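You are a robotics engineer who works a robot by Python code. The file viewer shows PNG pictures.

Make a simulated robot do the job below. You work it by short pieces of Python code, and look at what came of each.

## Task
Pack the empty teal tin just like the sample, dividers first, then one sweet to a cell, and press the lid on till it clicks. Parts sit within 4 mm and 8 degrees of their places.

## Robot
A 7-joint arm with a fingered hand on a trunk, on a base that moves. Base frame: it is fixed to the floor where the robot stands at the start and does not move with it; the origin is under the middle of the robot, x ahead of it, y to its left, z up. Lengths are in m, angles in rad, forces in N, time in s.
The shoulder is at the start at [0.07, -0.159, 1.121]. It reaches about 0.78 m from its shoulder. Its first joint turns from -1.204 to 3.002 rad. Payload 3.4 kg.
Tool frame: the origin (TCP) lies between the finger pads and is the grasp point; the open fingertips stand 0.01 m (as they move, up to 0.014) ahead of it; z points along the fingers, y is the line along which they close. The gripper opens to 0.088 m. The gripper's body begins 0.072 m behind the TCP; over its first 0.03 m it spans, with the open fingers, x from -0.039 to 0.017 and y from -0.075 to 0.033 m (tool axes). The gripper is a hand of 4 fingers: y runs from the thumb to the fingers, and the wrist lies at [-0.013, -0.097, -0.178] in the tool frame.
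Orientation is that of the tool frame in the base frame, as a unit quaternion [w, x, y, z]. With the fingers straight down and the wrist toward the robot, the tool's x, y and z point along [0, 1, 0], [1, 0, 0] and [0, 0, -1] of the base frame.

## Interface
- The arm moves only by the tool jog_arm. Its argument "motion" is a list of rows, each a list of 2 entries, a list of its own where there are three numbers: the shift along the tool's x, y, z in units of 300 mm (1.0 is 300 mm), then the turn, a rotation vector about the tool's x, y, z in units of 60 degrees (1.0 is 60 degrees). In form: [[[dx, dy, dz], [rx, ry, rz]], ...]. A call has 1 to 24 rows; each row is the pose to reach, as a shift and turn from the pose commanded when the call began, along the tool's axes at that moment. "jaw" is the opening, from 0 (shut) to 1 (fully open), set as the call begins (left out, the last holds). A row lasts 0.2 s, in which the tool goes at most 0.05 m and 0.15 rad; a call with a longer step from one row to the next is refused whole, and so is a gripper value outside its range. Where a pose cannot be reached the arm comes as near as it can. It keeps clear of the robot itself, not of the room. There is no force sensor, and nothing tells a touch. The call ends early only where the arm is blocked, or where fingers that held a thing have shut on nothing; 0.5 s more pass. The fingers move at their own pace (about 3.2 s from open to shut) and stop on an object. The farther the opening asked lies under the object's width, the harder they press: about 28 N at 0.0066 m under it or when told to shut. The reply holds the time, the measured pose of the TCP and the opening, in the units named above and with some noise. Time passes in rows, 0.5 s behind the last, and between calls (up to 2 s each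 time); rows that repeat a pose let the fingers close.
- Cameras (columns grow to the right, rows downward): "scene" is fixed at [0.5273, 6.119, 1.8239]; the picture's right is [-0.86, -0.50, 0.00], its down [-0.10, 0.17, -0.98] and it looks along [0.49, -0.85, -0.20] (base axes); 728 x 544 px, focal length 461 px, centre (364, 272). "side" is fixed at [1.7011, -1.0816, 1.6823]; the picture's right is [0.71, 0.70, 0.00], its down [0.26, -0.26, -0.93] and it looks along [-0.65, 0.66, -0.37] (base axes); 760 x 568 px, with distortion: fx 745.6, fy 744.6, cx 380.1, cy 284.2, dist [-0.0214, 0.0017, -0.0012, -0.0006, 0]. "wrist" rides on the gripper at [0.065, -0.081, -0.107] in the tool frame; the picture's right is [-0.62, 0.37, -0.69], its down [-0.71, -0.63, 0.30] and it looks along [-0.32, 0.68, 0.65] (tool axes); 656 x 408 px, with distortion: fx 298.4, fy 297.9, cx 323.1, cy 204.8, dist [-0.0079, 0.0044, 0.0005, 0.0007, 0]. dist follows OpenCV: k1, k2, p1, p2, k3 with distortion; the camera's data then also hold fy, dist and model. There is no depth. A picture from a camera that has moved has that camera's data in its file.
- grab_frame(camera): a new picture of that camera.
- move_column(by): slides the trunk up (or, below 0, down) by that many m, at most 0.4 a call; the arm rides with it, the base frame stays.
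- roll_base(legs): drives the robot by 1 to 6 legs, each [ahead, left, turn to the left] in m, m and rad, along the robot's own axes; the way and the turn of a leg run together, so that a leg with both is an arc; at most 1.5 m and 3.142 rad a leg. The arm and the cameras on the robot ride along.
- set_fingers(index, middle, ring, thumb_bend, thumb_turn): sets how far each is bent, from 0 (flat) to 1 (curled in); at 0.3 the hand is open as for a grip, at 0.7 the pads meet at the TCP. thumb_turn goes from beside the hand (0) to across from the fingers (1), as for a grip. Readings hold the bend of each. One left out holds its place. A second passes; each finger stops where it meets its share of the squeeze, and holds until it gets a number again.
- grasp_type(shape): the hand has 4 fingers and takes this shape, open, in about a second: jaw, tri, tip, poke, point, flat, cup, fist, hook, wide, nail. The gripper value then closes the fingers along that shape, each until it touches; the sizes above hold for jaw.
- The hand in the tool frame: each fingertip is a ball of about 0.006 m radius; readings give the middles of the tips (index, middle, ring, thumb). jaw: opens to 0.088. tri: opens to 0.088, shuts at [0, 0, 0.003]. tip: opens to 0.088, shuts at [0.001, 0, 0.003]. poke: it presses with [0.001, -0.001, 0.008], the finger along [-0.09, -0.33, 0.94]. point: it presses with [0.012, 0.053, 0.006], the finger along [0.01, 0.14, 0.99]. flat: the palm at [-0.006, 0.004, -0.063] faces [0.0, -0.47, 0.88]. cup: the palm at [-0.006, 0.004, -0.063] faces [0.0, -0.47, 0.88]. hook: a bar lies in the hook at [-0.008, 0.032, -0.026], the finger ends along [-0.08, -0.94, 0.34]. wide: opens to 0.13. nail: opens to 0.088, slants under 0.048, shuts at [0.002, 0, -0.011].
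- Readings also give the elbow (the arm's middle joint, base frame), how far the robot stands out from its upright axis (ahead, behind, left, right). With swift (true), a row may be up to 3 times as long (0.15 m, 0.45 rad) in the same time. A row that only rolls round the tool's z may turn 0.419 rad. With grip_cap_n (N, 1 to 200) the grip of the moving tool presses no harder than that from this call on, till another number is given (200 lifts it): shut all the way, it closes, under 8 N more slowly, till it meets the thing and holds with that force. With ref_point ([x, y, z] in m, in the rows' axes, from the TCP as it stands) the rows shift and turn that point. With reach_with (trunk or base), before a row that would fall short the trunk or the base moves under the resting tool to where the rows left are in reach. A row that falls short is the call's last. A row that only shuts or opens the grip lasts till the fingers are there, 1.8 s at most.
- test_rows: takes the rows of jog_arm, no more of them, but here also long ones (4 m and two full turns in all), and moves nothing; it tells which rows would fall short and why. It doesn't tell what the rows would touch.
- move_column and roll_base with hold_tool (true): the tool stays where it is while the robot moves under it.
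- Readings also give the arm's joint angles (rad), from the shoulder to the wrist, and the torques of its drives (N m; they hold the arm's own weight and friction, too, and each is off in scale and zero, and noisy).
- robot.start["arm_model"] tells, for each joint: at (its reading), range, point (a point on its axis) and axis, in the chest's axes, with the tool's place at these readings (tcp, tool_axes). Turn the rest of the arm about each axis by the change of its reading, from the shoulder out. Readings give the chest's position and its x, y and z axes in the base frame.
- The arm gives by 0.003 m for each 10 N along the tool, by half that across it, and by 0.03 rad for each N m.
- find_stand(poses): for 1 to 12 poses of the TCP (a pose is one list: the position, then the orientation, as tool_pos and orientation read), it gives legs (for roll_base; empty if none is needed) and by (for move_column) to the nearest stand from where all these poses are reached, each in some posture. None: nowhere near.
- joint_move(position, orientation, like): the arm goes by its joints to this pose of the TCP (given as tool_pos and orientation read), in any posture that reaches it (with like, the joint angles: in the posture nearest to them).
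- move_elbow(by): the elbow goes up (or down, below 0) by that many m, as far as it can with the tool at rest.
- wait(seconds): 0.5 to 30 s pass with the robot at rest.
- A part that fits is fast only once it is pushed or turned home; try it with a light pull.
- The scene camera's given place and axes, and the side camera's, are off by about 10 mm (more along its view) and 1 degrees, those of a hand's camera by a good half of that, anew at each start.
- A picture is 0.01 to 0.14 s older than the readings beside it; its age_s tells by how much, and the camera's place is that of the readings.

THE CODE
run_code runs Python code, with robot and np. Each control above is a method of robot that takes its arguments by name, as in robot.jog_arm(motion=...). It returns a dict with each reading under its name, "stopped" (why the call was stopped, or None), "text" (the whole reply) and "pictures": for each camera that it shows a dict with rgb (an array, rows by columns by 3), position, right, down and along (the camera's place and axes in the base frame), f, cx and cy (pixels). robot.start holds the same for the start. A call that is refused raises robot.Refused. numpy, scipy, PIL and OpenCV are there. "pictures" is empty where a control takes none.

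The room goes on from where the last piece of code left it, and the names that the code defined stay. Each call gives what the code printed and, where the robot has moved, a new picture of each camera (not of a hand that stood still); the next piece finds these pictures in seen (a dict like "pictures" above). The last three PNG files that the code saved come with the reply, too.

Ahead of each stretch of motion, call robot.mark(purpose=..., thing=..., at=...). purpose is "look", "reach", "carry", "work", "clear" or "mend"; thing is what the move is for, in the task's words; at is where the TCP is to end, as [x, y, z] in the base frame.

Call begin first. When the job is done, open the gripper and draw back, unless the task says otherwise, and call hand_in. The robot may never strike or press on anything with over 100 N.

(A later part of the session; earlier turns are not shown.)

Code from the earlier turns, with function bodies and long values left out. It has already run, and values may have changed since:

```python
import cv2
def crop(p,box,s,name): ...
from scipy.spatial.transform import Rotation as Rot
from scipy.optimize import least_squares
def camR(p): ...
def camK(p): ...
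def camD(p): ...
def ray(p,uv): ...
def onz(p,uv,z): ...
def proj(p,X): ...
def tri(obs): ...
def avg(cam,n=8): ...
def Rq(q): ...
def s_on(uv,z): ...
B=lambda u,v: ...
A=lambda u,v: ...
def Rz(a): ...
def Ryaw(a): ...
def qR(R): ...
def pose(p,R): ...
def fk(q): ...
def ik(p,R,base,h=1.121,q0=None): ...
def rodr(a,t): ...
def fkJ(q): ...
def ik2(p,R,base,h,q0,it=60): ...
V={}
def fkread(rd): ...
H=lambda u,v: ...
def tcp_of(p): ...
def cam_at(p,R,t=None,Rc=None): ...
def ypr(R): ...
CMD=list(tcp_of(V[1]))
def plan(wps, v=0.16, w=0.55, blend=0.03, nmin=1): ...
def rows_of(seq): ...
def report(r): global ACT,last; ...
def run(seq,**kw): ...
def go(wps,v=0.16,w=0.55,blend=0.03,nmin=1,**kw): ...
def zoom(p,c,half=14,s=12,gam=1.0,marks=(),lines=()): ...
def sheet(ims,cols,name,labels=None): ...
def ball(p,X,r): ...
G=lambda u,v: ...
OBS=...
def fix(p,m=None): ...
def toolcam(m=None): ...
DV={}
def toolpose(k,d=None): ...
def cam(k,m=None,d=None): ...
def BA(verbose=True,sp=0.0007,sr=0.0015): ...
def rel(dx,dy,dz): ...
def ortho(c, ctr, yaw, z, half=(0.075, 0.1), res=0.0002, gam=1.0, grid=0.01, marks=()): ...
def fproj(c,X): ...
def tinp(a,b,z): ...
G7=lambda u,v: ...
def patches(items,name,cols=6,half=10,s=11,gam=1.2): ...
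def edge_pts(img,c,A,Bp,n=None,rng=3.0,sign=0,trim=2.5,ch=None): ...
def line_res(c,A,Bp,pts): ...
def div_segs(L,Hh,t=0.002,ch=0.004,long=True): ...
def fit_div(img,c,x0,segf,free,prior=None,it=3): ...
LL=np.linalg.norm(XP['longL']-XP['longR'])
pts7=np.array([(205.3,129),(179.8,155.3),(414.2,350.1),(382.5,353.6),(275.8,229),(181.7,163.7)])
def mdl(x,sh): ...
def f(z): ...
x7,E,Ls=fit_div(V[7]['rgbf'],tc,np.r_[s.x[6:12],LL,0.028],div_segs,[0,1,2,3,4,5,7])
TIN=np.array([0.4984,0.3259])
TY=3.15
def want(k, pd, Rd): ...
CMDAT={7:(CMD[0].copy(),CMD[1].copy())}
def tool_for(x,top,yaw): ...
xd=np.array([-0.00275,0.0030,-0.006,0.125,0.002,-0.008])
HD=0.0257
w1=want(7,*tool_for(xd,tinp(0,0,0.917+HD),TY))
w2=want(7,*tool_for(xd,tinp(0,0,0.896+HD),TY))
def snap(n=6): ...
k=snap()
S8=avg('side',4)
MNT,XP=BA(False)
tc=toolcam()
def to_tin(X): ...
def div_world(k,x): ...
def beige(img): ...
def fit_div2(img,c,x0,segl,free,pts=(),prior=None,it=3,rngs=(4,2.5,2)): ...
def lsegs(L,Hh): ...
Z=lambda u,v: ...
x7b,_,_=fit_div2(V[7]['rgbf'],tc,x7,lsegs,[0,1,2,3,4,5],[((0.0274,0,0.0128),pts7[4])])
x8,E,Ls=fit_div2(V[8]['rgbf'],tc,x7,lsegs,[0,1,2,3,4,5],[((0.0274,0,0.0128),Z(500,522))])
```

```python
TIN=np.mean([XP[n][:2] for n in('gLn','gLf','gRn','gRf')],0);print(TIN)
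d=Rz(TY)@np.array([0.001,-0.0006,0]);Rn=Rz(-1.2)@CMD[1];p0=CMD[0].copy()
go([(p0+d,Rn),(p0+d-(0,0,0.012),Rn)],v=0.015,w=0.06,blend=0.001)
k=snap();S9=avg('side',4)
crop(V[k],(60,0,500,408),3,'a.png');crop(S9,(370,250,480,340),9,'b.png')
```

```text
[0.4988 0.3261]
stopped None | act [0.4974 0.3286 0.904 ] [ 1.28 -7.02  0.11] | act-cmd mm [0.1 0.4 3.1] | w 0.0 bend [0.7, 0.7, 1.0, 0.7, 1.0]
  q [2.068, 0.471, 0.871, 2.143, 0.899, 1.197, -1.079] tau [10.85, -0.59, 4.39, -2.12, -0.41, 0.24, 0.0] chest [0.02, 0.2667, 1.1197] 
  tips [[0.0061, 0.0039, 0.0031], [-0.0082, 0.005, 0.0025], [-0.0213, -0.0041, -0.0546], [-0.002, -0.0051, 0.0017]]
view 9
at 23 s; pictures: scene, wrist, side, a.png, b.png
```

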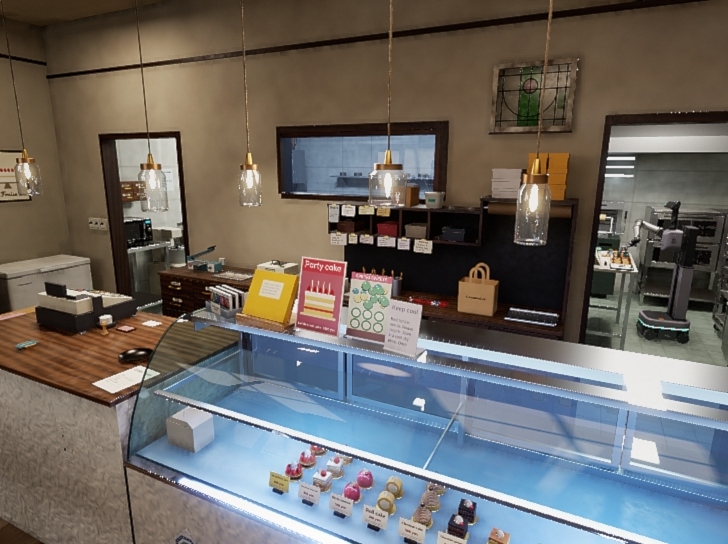

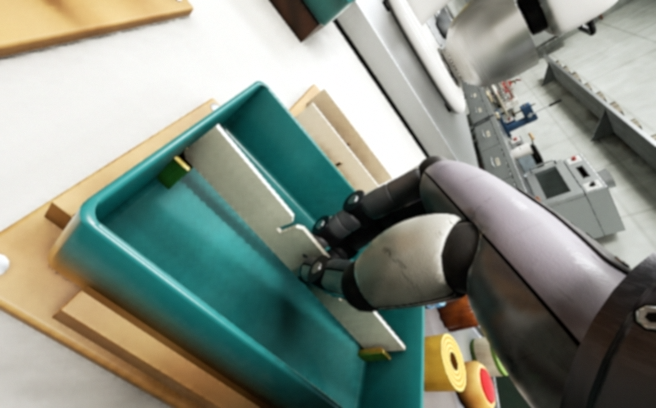

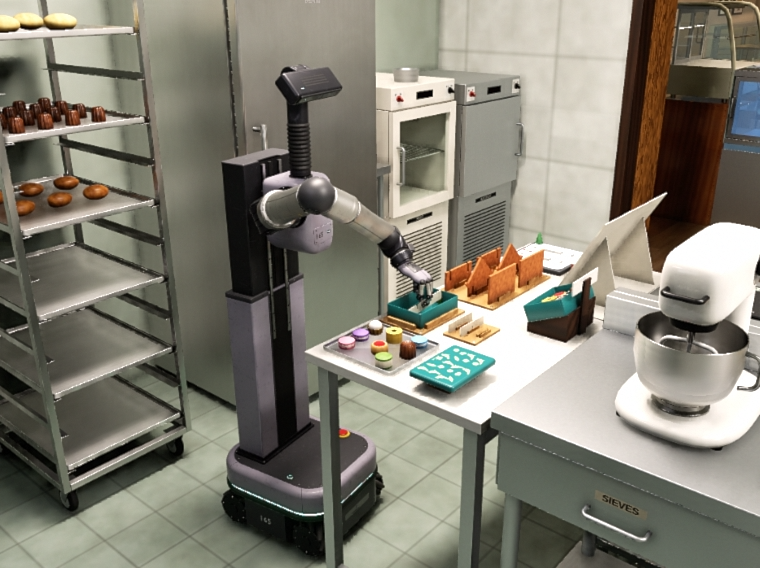

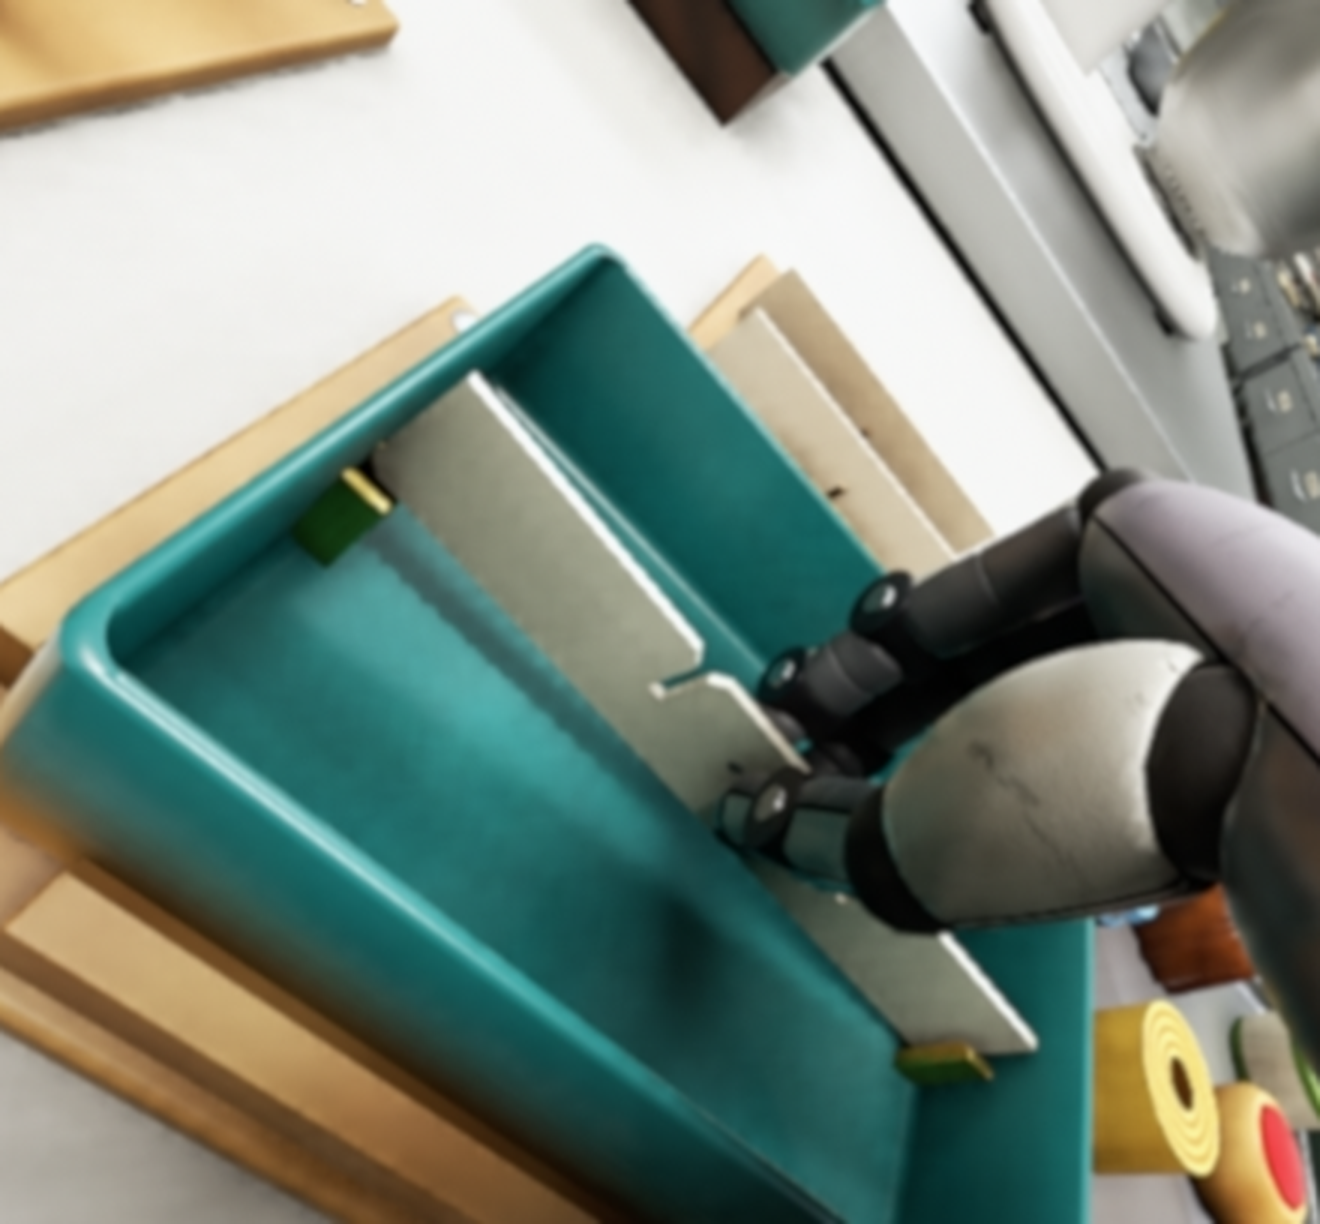

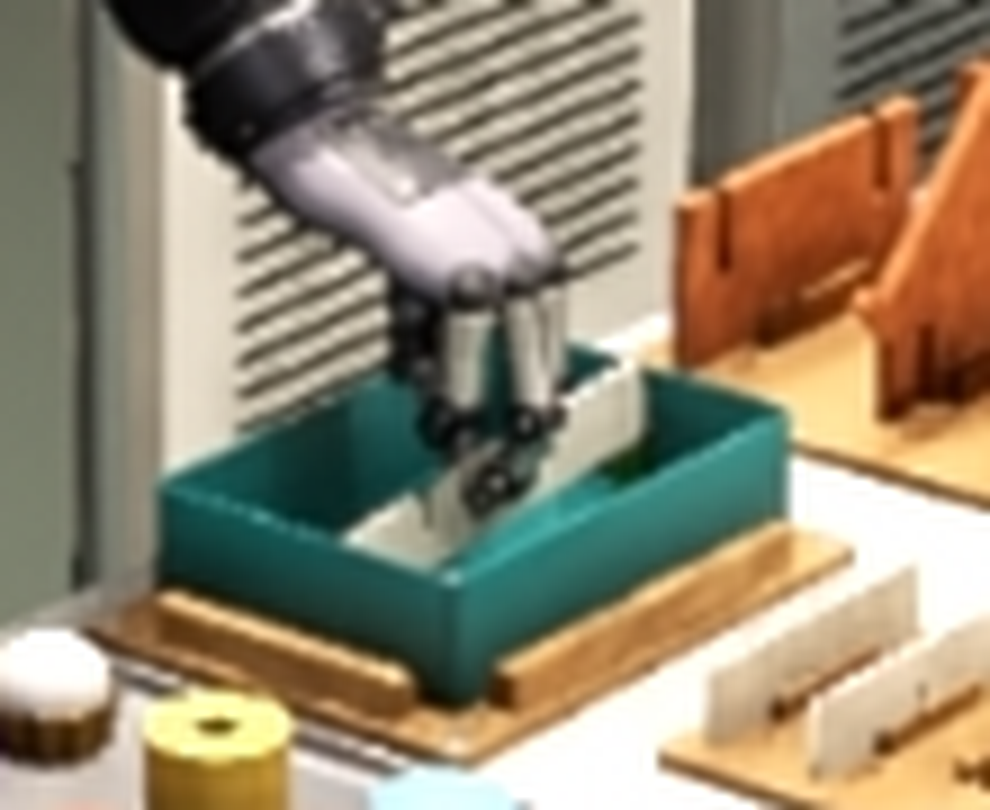

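```python
for n,uv in {'gLn':G7(367,491),'gRn':G7(978,1064),'sB':G7(723,127),'baum':G7(1184,1084),'s1L':G7(758,308),'gC':G7(400,25)}.items():
    print(n,(proj(cam(9),XP[n])-uv).round(1));OBS[n][9]=uv
MNT,XP=BA(False);tc=toolcam()
def pnp(x0,M,uv):
    s=least_squares(lambda x:(fproj(tc,np.array(M)@Rot.from_rotvec(x[3:6]).as_matrix().T+x[:3])-np.array(uv)).ravel(),x0[:6],x_scale=0.001);return np.r_[s.x,x0[6:]]
h=LL/2
x9=pnp(x8,[(h,0,0),(-h,0,0),(0.0274,0,0.0128),(h,-.001,0.0225),(-0.0274,0,0.0128)],[G7(474,374),G7(1034,1048),G7(657,689),G7(373,458),G7(840,897)]);print(x9)
def lsegs2(L,Hh):
    S=lsegs(L,Hh);S[3]=(S[3][0],(-L/2,-.001,0.011),'b');S[4]=(S[4][0],(-L/2+0.012,-.001,Hh),0);return S
x9,E,Ls=fit_div2(V[9]['rgbf'],tc,x9,lsegs2,[0,1,2,3,4,5],[((0.0274,0,0.0128),G7(657,689))],rngs=(3,2,2));print(x9)
print(to_tin(div_world(9,x9)));print(to_tin([XP[n] for n in('gLn','gLf','gRn','gRf')]))
zoom(V[9],(295,240),(130,125),4.5,1,E,Ls).save('b.png')
sheet([zoom(V[8],(182,165),25,12,0.6),zoom(V[9],(185,160),25,12,0.6),zoom(S8,(439,299),12,25,0.7),zoom(S9,(439,299),12,25,0.7)],2,'a.png')
```

```text
gLn [-1.3  0.1]
gRn [-1.  -0.3]
sB [-0.1 -0.3]
baum [-2.3  0. ]
s1L [-1.3 -0.3]
gC [-0.9 -0.5]
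mount [ 0.0002 -0.002  -0.0035  0.0069  0.0057 -0.0052] sd [0.0007 0.0011 0.0011 0.0025 0.0022 0.0023] cost 46.009910048619005 128
1 [-0.3  0.7  0.2  0.9  0.   1. ]
2 [-0.2 -0.9 -0.4 -1.2 -0.6 -0.4]
3 [ 0.2  0.1  0.4  0.3 -0.3  0.4]
4 [-0.1  0.7  0.1  0.1  0.7 -2. ]
5 [ 0.3 -0.5 -0.2  0.5 -0.1  1.1]
6 [ 0. -0.  0.  0.  0.  0.]
7 [ 0.5  0.3  0.2 -1.1 -0.1 -0.5]
8 [-0.4 -0.9  0.1 -0.4  0.7  0.1]
9 [-0.1  0.3 -0.5  1.3 -0.3  0.3]
[-0.0046  0.0038 -0.0051  0.2248  0.0831 -0.0158  0.1633  0.0257]
res [(52, -0.01, 0.07), (16, 0.02, 0.25), (60, 0.05, 0.14), (5, 0.01, 0.14), (22, -0.07, 0.05), (13, 0.06, 0.12)] [array([-0.2,  0.2])] sd [0.0001 0.0002 0.0003 0.0039 0.0033 0.0027]
[-0.0042  0.0024 -0.0062  0.1276  0.0966 -0.0281  0.1633  0.0257]
[[-0.      0.0799  0.9176]
 [ 0.0002 -0.0827  0.9021]
 [-0.0001  0.0823  0.892 ]
 [ 0.0001 -0.0802  0.8765]]
[[-0.005   0.0783  0.8925]
 [ 0.0047  0.0783  0.8925]
 [-0.0049 -0.0781  0.8925]
 [ 0.0047 -0.0785  0.8925]]
at 23 s; pictures: b.png, a.png
```

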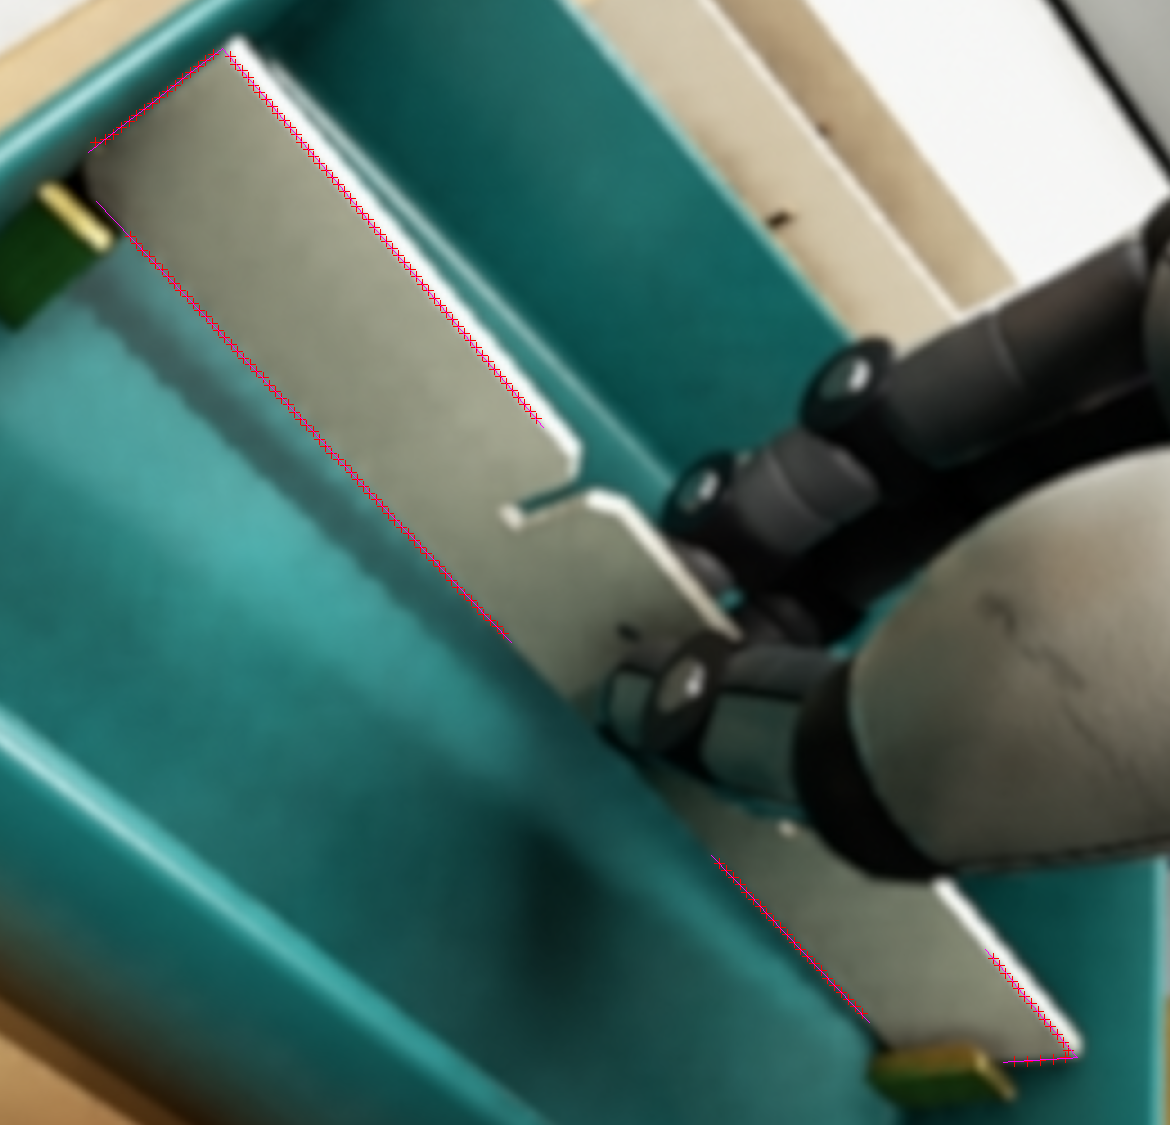

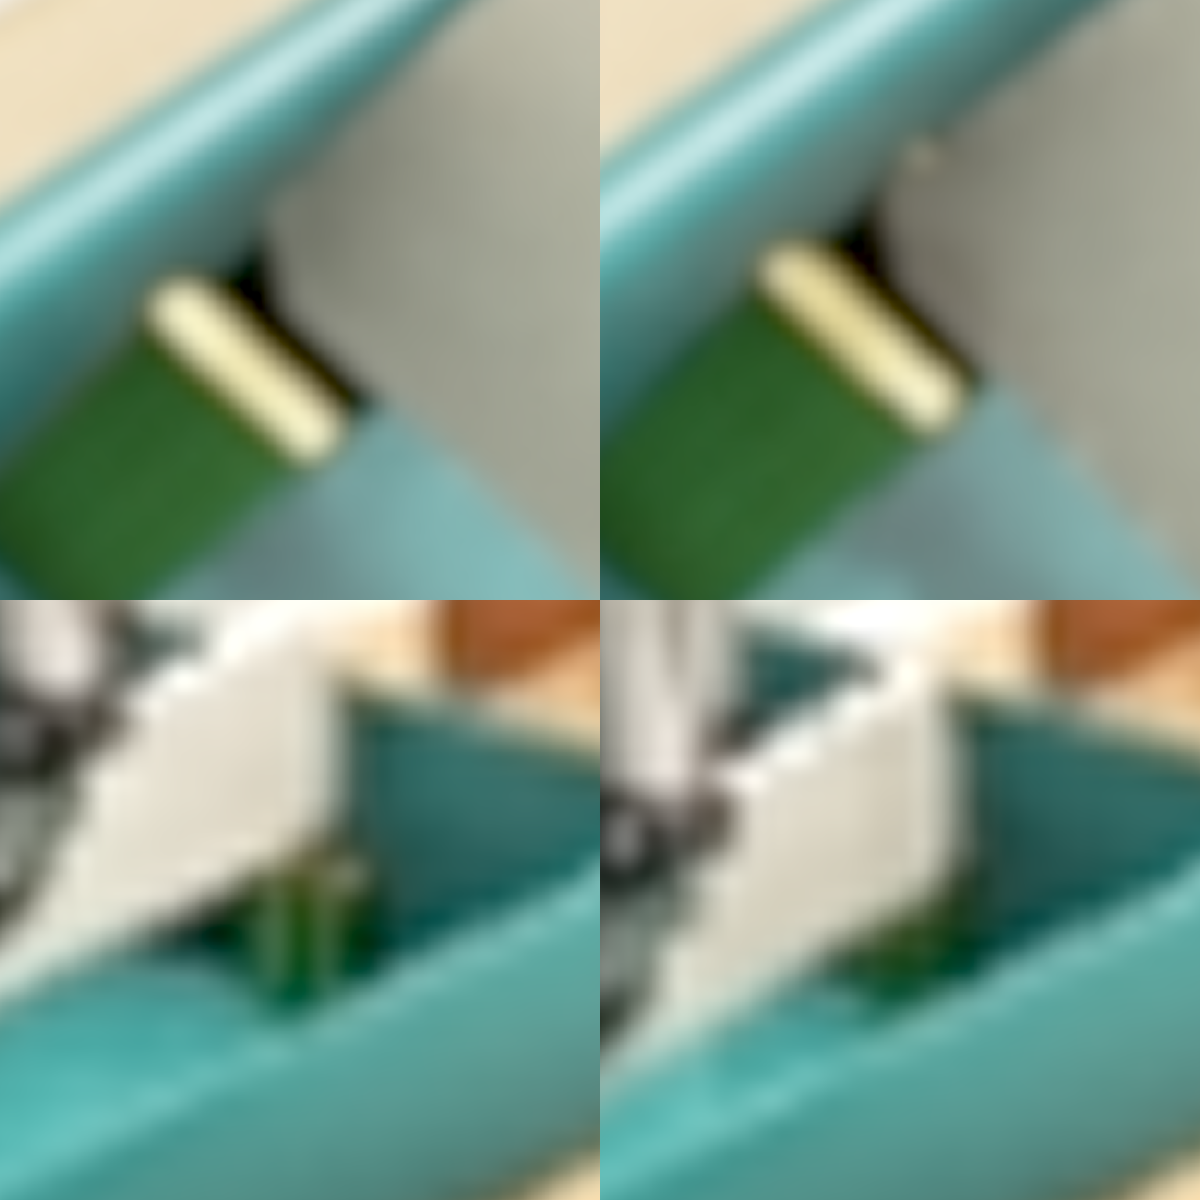

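```python
robot.mark(purpose='mend',thing='long divider',at=(CMD[0]+(0,0,0.003)).tolist())
xr=x9.copy();xr[0]+=0.0005
w=want(9,*tool_for(xr,tinp(0,-0.0007,0.913),TY));print((w[0]-CMD[0])*1e3,ypr(w[1]),ypr(CMD[1]))
go([w],v=0.015,w=0.12)
k=snap();S10=avg('side',4)
def track(k,names,ref):
    # carry picked points over from view ref by local matching
    for n in names:
        a=OBS[n][ref];b=proj(cam(k),XP[n])+(a-proj(cam(ref),XP[n]))
        if not(8<b[0]<648 and 8<b[1]<400):continue
        A_=np.array(zoom(V[ref],a,5,5)).astype(np.float32);B_=np.array(zoom(V[k],b,9,5)).astype(np.float32)
        m=cv2.matchTemplate(B_,A_,cv2.TM_CCOEFF_NORMED);_,sc,_,loc=cv2.minMaxLoc(m);d=(np.array(loc)-20)/5
        print(n,round(sc,2),d,end='; ')
        if sc>0.85 and np.abs(d).max()<3.9:OBS[n][k]=b+d
    print()
def locate(k,sp=0.0009,sr=0.0017):
    ns=[n for n in OBS if k in OBS[n] and n in XP];X=np.array([XP[n] for n in ns]);U=np.array([OBS[n][k] for n in ns])
    s=least_squares(lambda d:np.r_[d[:3]/sp,d[3:]/sr,(fproj(cam(k,None,d),X)-U).ravel()/0.4],np.zeros(6),x_scale=0.001,loss='soft_l1',f_scale=2);DV[k]=s.x;print('DV',(s.x*1e3).round(1),'rms',np.sqrt(np.mean(s.fun[6:]**2))*0.4,'true-cmd',((toolpose(k)[0]-CMDAT[k][0])*1e3).round(1))
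track(k,['gLn','gRn','sB','baum','s1L','gC'],9);locate(k)
x10,E,Ls=fit_div2(V[k]['rgbf'],tc,x9,lsegs2,[0,1,2,3,4,5],rngs=(4,2,2));print(x10)
print(to_tin(div_world(k,x10)))
zoom(V[k],(295,240),(130,125),4.5,1,E,Ls).save('b.png');crop(S10,(370,250,480,340),9,'a.png')
```

```text
[-0.0276 -0.4257  2.7866] [ 1.29  -7.654 -5.43 ] [ 1.4059 -7.1593  0.0251]
stopped None | act [0.4973 0.3304 0.9059] [ 1.32 -7.57 -5.08] | act-cmd mm [0.1 2.6 2.2] | w 0.0 bend [0.7, 0.7, 1.0, 0.7, 1.0]
  q [2.08, 0.401, 0.873, 2.11, 0.965, 1.248, -1.127] tau [11.31, -0.69, 4.64, -2.56, -0.3, 0.39, 0.01] chest [0.0202, 0.2669, 1.1197] 
  tips [[0.0061, 0.0039, 0.0031], [-0.0082, 0.005, 0.0025], [-0.0213, -0.0041, -0.0546], [-0.002, -0.0051, 0.0017]]
view 10
gLn 0.98 [2. 0.]; gRn 0.84 [1.4 0. ]; sB 1.0 [ 0.6 -0.6]; baum 0.97 [ 0.8 -0.2]; s1L 0.94 [-0.6 -1.8]; 
DV [-0.2  0.2 -0.9  0.7 -0.5 -2. ] rms 0.5623702067850406 true-cmd [-0.1  2.9  1.3]
res [(3, -0.09, 0.18), (11, 0.07, 0.45), (34, 0.21, 0.78), (5, -0.04, 0.28), (20, -0.15, 0.32), (5, 0.16, 0.38)] [] sd [0.0001 0.0005 0.0006 0.0078 0.0071 0.0055]
[-0.0046 -0.0003 -0.0095  0.1408  0.1467 -0.0718  0.1633  0.0257]
[[-0.0069  0.0824  0.9189]
 [ 0.0006 -0.0806  0.9106]
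 [-0.0073  0.0837  0.8932]
 [ 0.0002 -0.0793  0.8849]]
at 24 s; pictures: scene, wrist, side, b.png, a.png
```

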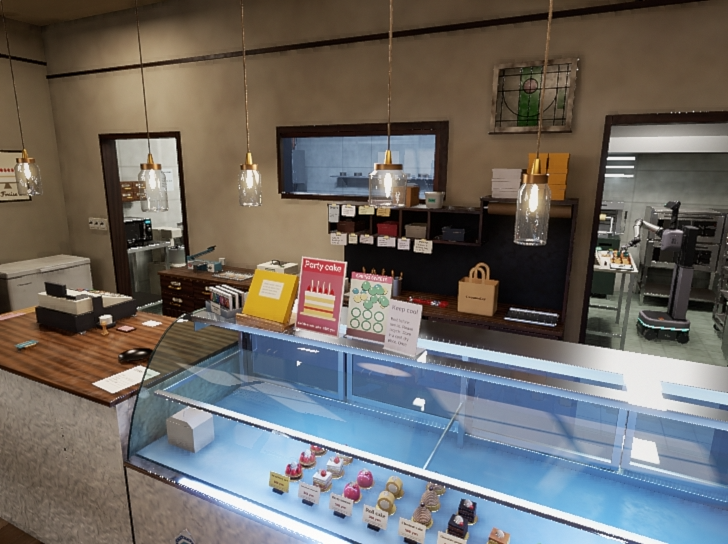

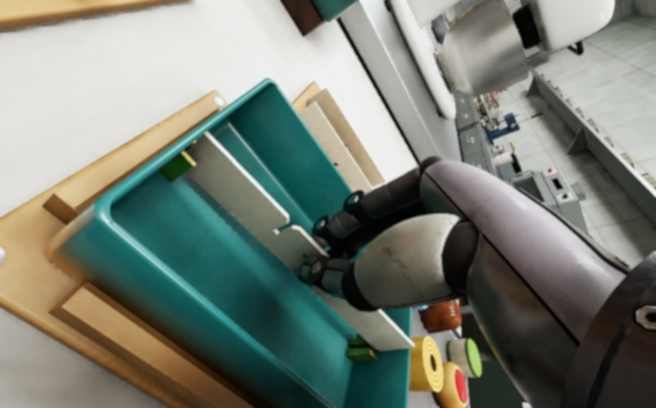

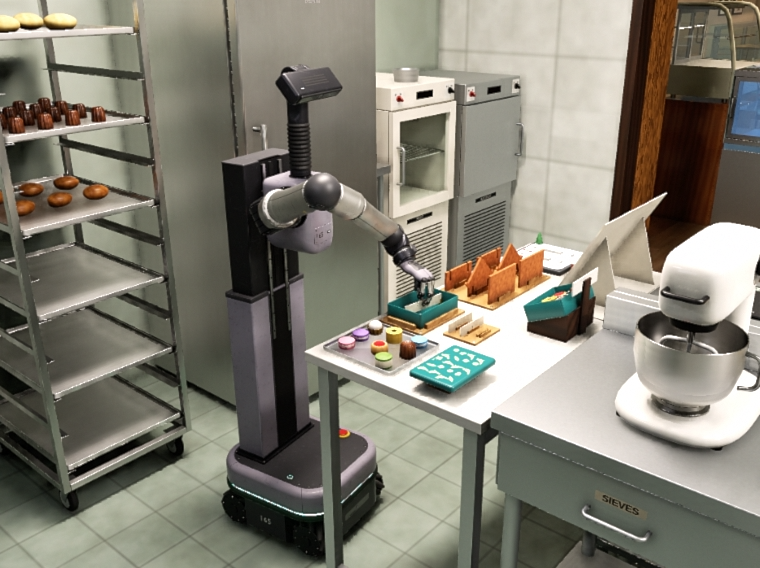

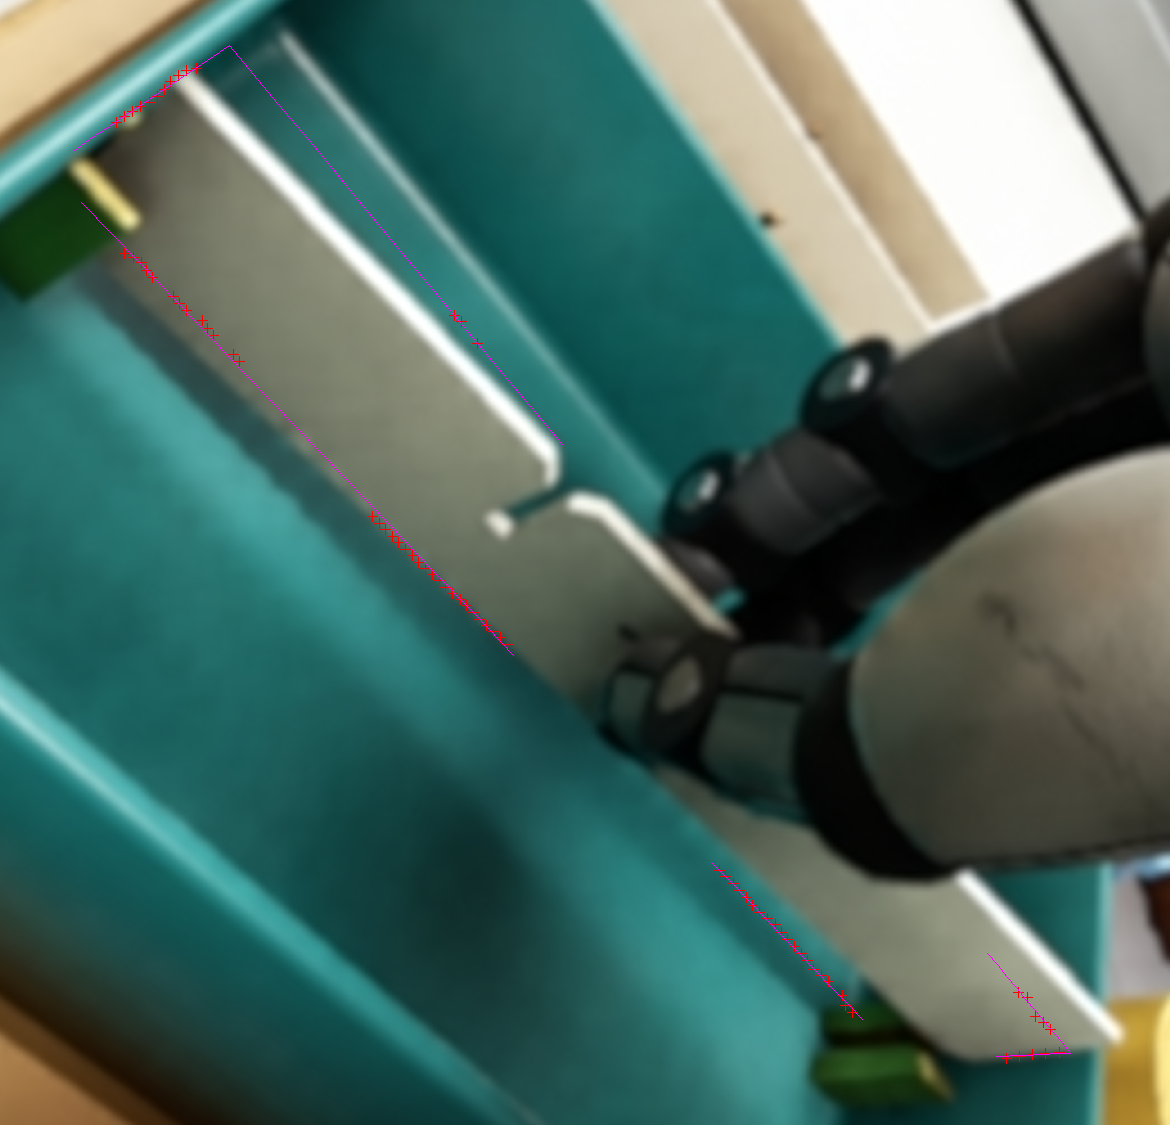

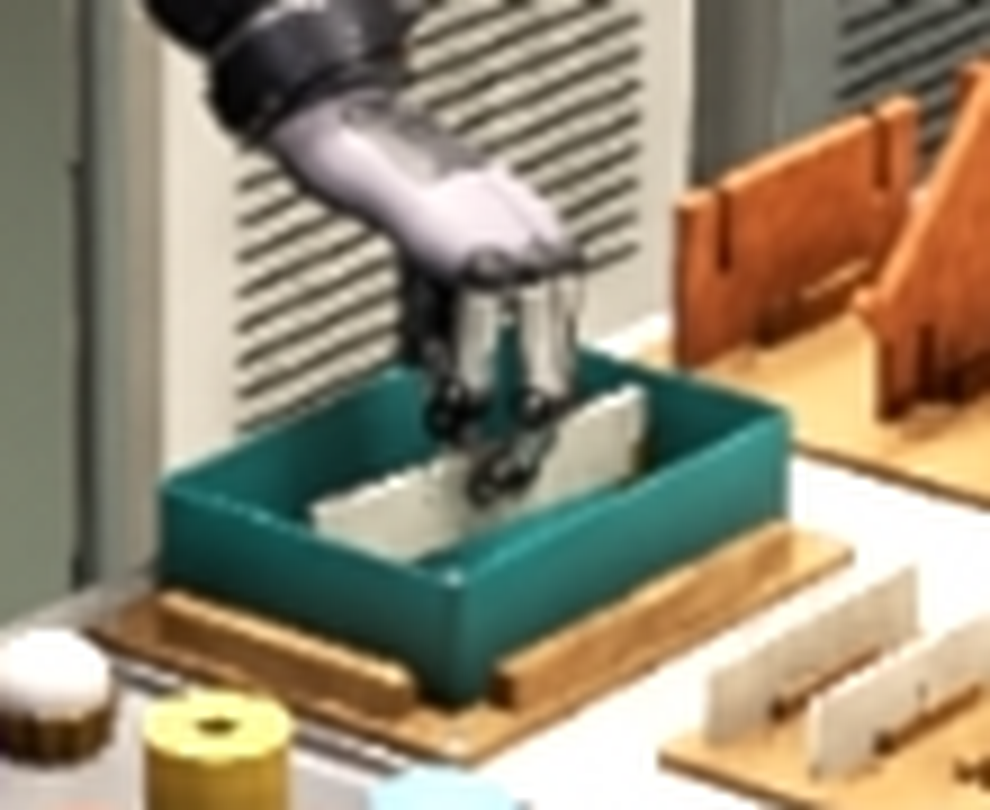

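```python
def lsegs3(L,Hh):
    S=lsegs(L,Hh);S[1]=(S[1][0],(L/2,-.001,0.008),'b');S[2]=((L/2-0.014,-.001,Hh),S[2][1],'b');S[3]=(S[3][0],S[3][1],'b');return S
x10,E,Ls=fit_div2(V[10]['rgbf'],tc,x8,lsegs3,[0,1,2,3,4,5],[((0.0274,0,0.0128),Z(499,525))],rngs=(3,2,2));print(x10,x8)
print(to_tin(div_world(10,x10)))
zoom(V[10],(295,240),(130,125),4.5,1,E,Ls).save('b.png')
for k in (7,8,9,10): print(k,((toolpose(k)[0]-CMDAT[k][0])*1e3).round(1),ypr(toolpose(k)[1])-ypr(CMDAT[k][1]))
ortho(cam(7),TIN,TY,0.9105,gam=0.7).save('a.png');ortho(cam(2),TIN,TY,0.9105,gam=0.7).save('c.png')
```

```text
res [(52, 0.01, 0.11), (4, 0.23, 0.7), (52, -0.01, 0.07), (13, 0.02, 0.24), (28, 0.0, 0.14), (14, -0.01, 0.04)] [array([ 0. , -0.1])] sd [0.0001 0.0003 0.0003 0.0036 0.0033 0.0026]
[-0.0035  0.002  -0.0065  0.1087  0.0227 -0.0438  0.1633  0.0257] [-0.0036  0.0024 -0.0061  0.1022  0.0175 -0.0303  0.1633  0.0257]
[[-0.0013  0.0831  0.9061]
 [ 0.0005 -0.0798  0.9178]
 [-0.0008  0.0812  0.8805]
 [ 0.001  -0.0816  0.8922]]
7 [-0.   0.1  2.5] [ 0.0655 -0.0201  0.0005]
8 [-1.   0.9  1.8] [ 0.285  -0.0086  0.1104]
9 [0.  0.7 2.6] [-0.1113  0.1225  0.1684]
10 [-0.1  2.9  1.3] [-0.0888  0.0673  0.3768]
at 24 s; pictures: b.png, a.png, c.png
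```

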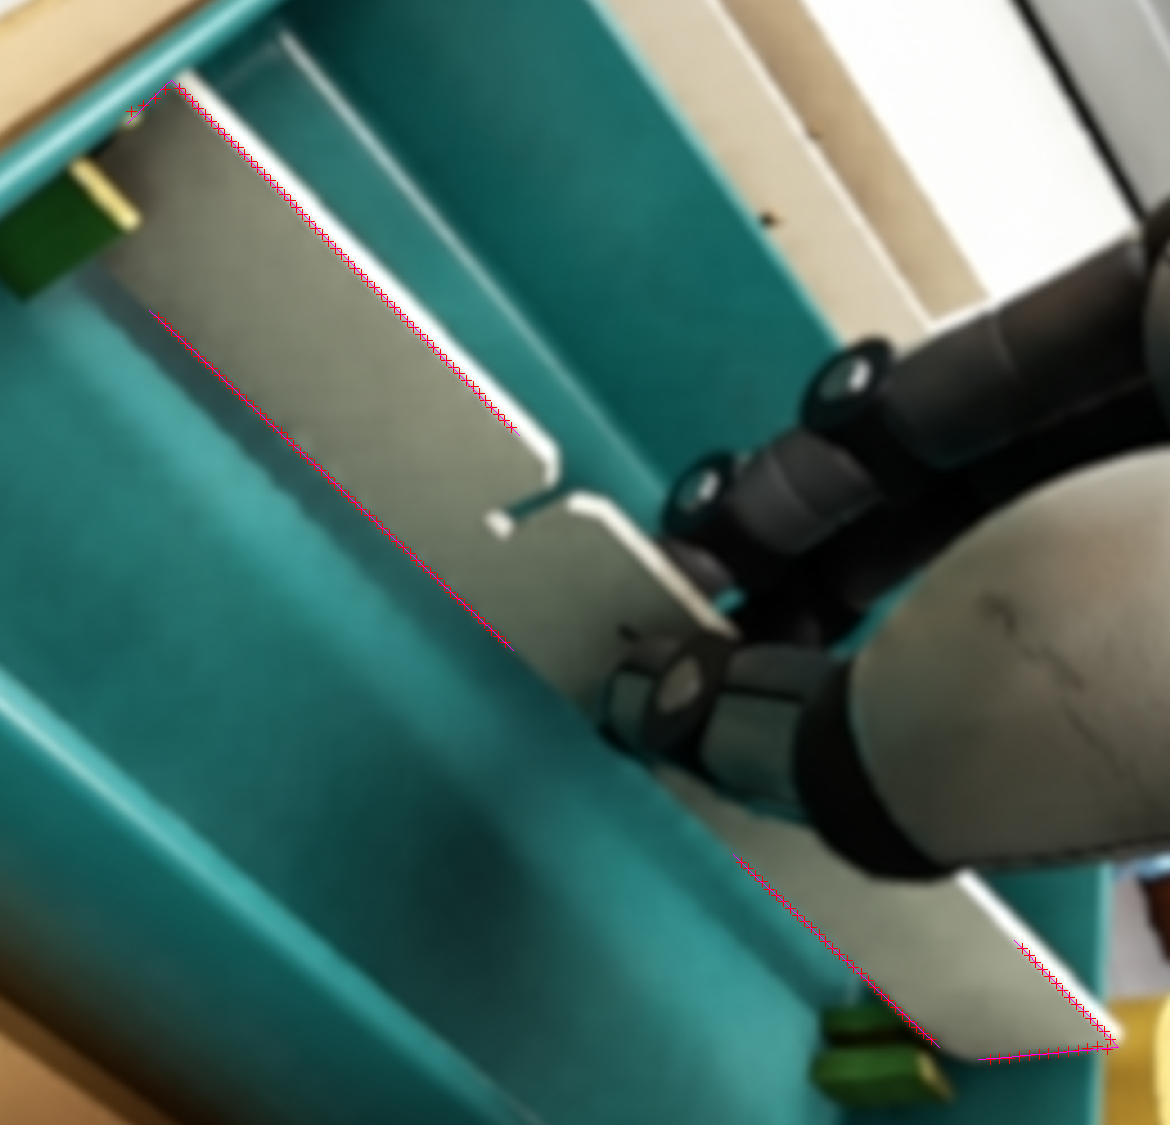

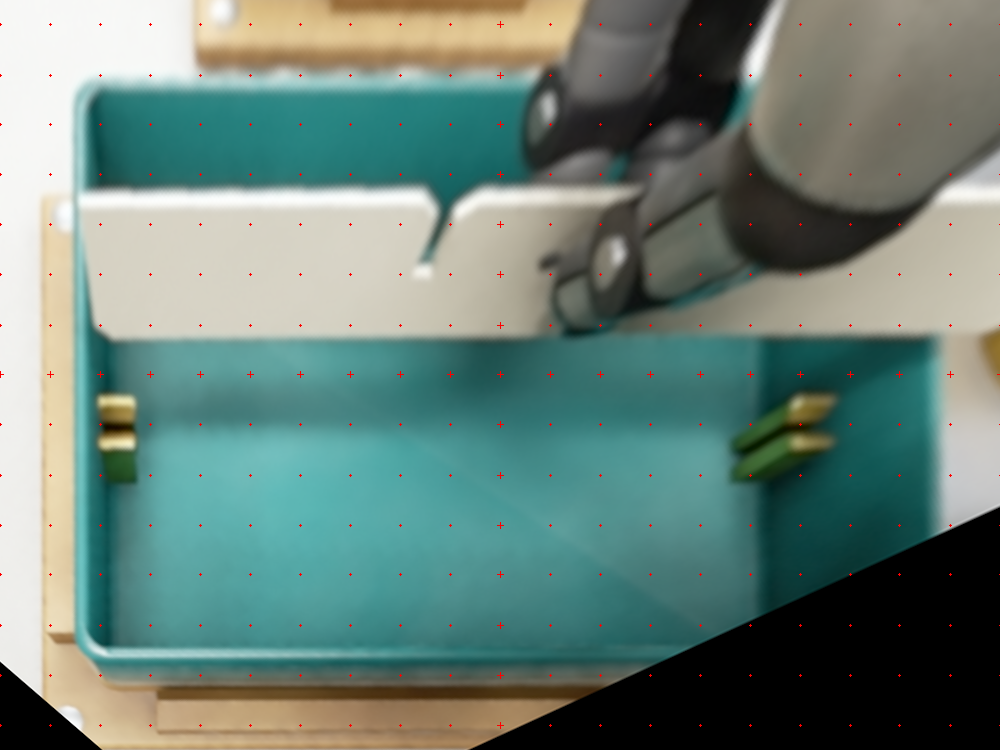

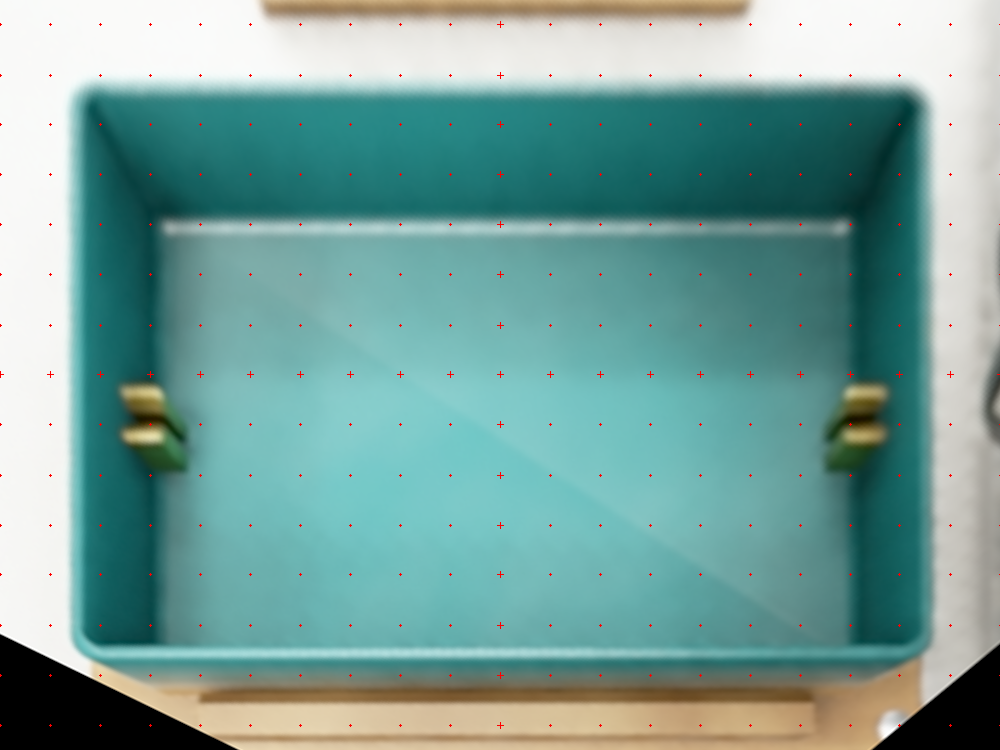

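```python
robot.mark(purpose='carry',thing='long divider',at=tinp(-0.002,0.003,0.888).tolist())
ax=Rz(TY)@np.array([1.,0,0]);Rn=Rot.from_rotvec(ax*np.radians(4.4)).as_matrix()@Rz(-0.4)@CMD[1];print(ypr(Rn))
go([(CMD[0]+(0,0.0004,-0.0085),Rn)],v=0.015,w=0.1)
k=snap();track(k,['gLn','gRn','sB','baum','s1L','gC'],9);locate(k)
def lsegs4(L,Hh):
    S=lsegs3(L,Hh);S[3]=(S[3][0],(-L/2,-.001,0.009),'b');S[4]=(S[4][0],(-L/2+0.014,-.001,Hh),'b');return S
x11,E,Ls=fit_div2(V[k]['rgbf'],tc,x10,lsegs4,[0,1,2,3,4,5],rngs=(5,2,2));print(x11)
print(to_tin(div_world(k,x11)))
zoom(V[k],(295,240),(130,125),4.5,1,E,Ls).save('b.png')
```

```text
[ 0.9023 -7.3746 -1.0882]
stopped None | act [0.4971 0.3304 0.8958] [ 0.94 -7.41 -0.95] | act-cmd mm [-0.2  2.2  0.7] | w 0.0 bend [0.7, 0.7, 1.0, 0.7, 1.0]
  q [2.058, 0.442, 0.86, 2.131, 0.897, 1.211, -1.066] tau [10.57, 0.0, 4.55, -2.24, -0.48, 0.22, 0.09] chest [0.0203, 0.2669, 1.1197] 
  tips [[0.0061, 0.0039, 0.0031], [-0.0082, 0.005, 0.0025], [-0.0213, -0.0041, -0.0546], [-0.0009, -0.0056, 0.0029]]
view 11
gLn 0.97 [-0.2  1. ]; gRn 0.97 [-2.6 -1. ]; sB 1.0 [-0.4  0. ]; baum 0.99 [-2.2 -0.2]; s1L 0.99 [-1.8 -0.2]; 
DV [-0.5 -0.1  1.3 -1.2  0.6 -0.8] rms 0.4466928912557214 true-cmd [-0.7  2.1  2. ]
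res [(53, 0.0, 0.1), (4, 0.17, 0.47), (53, -0.02, 0.07), (4, 0.0, 0.08), (22, 0.02, 0.07), (14, 0.0, 0.09)] [] sd [0.0001 0.0004 0.0005 0.0051 0.0062 0.0049]
[-0.0024  0.0016 -0.0074  0.1175  0.0231 -0.0455  0.1633  0.0257]
[[-0.0022  0.0836  0.9047]
 [-0.0009 -0.0797  0.9047]
 [-0.0019  0.0836  0.8789]
 [-0.0007 -0.0797  0.8789]]
at 26 s; pictures: scene, wrist, side, b.png
```

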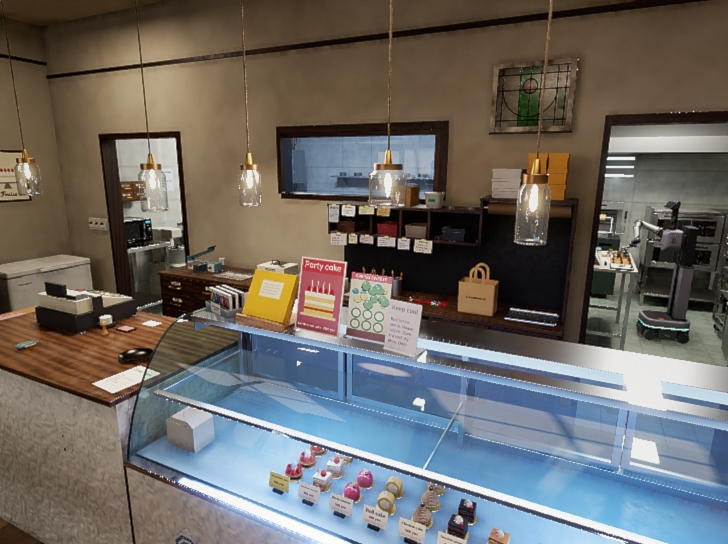

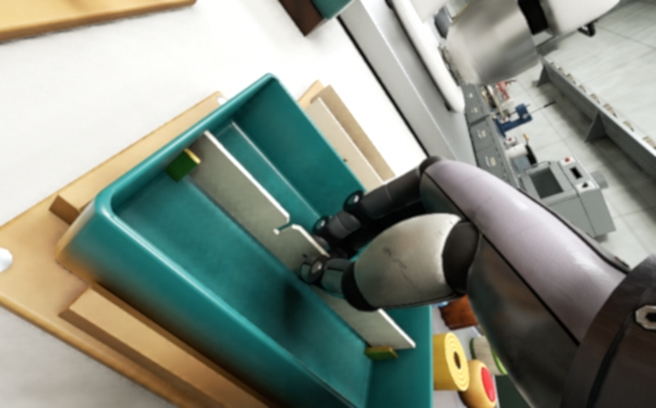

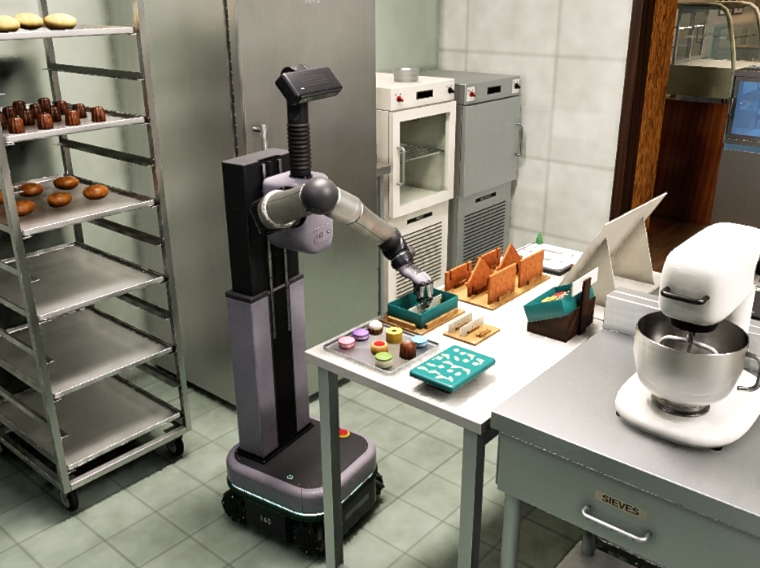

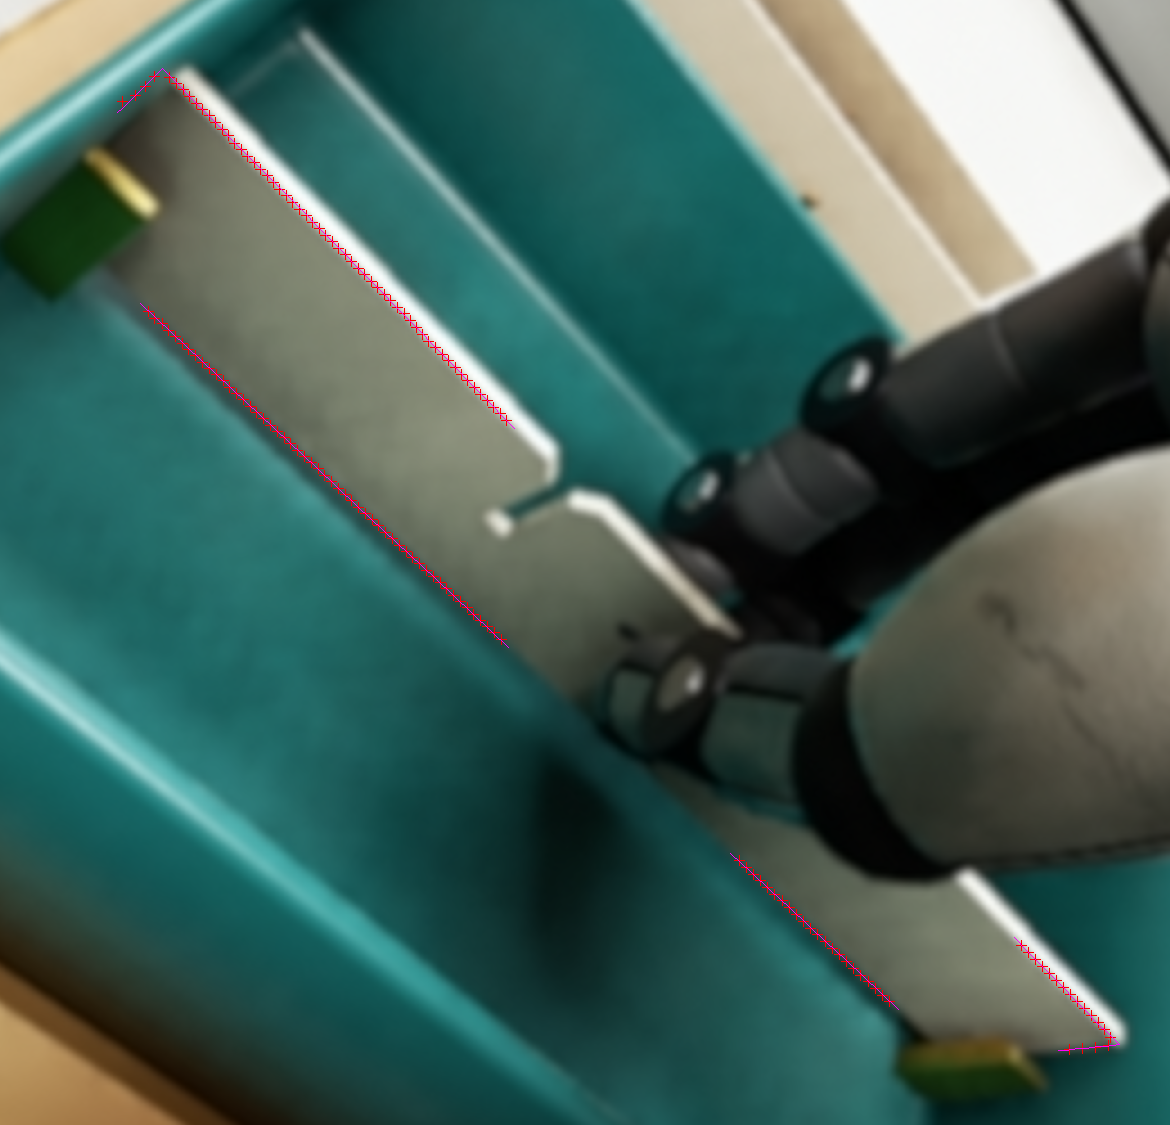

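```python
p0=CMD[0].copy();d=np.array([0.0005,-0.0012,0])
go([(p0+d-(0,0,0.001),CMD[1]),(p0+d-(0,0,0.0105),CMD[1])],v=0.015,blend=0.001)
k=snap();track(k,['gLn','gRn','sB','baum','s1L','gC'],9);locate(k)
x12,E,Ls=fit_div2(V[k]['rgbf'],tc,x10,lsegs4,[0,1,2,3,4,5],[((0.0274,0,0.0128),Z(499,522))],rngs=(4,2,2));print(x12)
print(to_tin(div_world(k,x12)))
zoom(V[k],(295,240),(130,125),4.5,1,E,Ls).save('b.png')
```

```text
stopped None | act [0.4971 0.3284 0.891 ] [ 0.95 -7.73 -0.93] | act-cmd mm [-0.6  1.5  6.3] | w 0.0 bend [0.7, 0.7, 1.0, 0.7, 1.0]
  q [2.028, 0.447, 0.86, 2.126, 0.864, 1.218, -1.058] tau [6.82, -1.67, 2.36, -1.15, 0.33, -0.36, 0.03] chest [0.02, 0.2662, 1.1214] 
  tips [[0.0055, 0.0053, 0.0028], [-0.0082, 0.005, 0.0025], [-0.0213, -0.0041, -0.0546], [-0.0022, -0.0038, 0.0014]]
view 12
gLn 0.97 [2.4 1.4]; gRn 0.94 [-0.2 -0.4]; sB 1.0 [0.4 0. ]; baum 0.99 [0.  0.2]; s1L 0.98 [-0.4  0. ]; 
DV [-0.5  0.7  0.2 -0.3  0.2 -1.1] rms 0.4845346356324578 true-cmd [-1.1  2.1  6.5]
res [(52, -0.02, 0.1), (4, -0.05, 0.43), (53, -0.0, 0.07), (4, 0.01, 0.25), (22, -0.03, 0.08), (14, 0.01, 0.1)] [array([ 0.7, -1.7])] sd [0.0001 0.0004 0.0004 0.0051 0.0058 0.0047]
[-0.0025  0.0019 -0.0083  0.1197  0.0327 -0.046   0.1633  0.0257]
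[[-0.0021  0.0823  0.9005]
 [-0.0007 -0.081   0.8988]
 [-0.0017  0.0826  0.8748]
 [-0.0003 -0.0807  0.8731]]
at 27 s; pictures: scene, wrist, side, b.png
```

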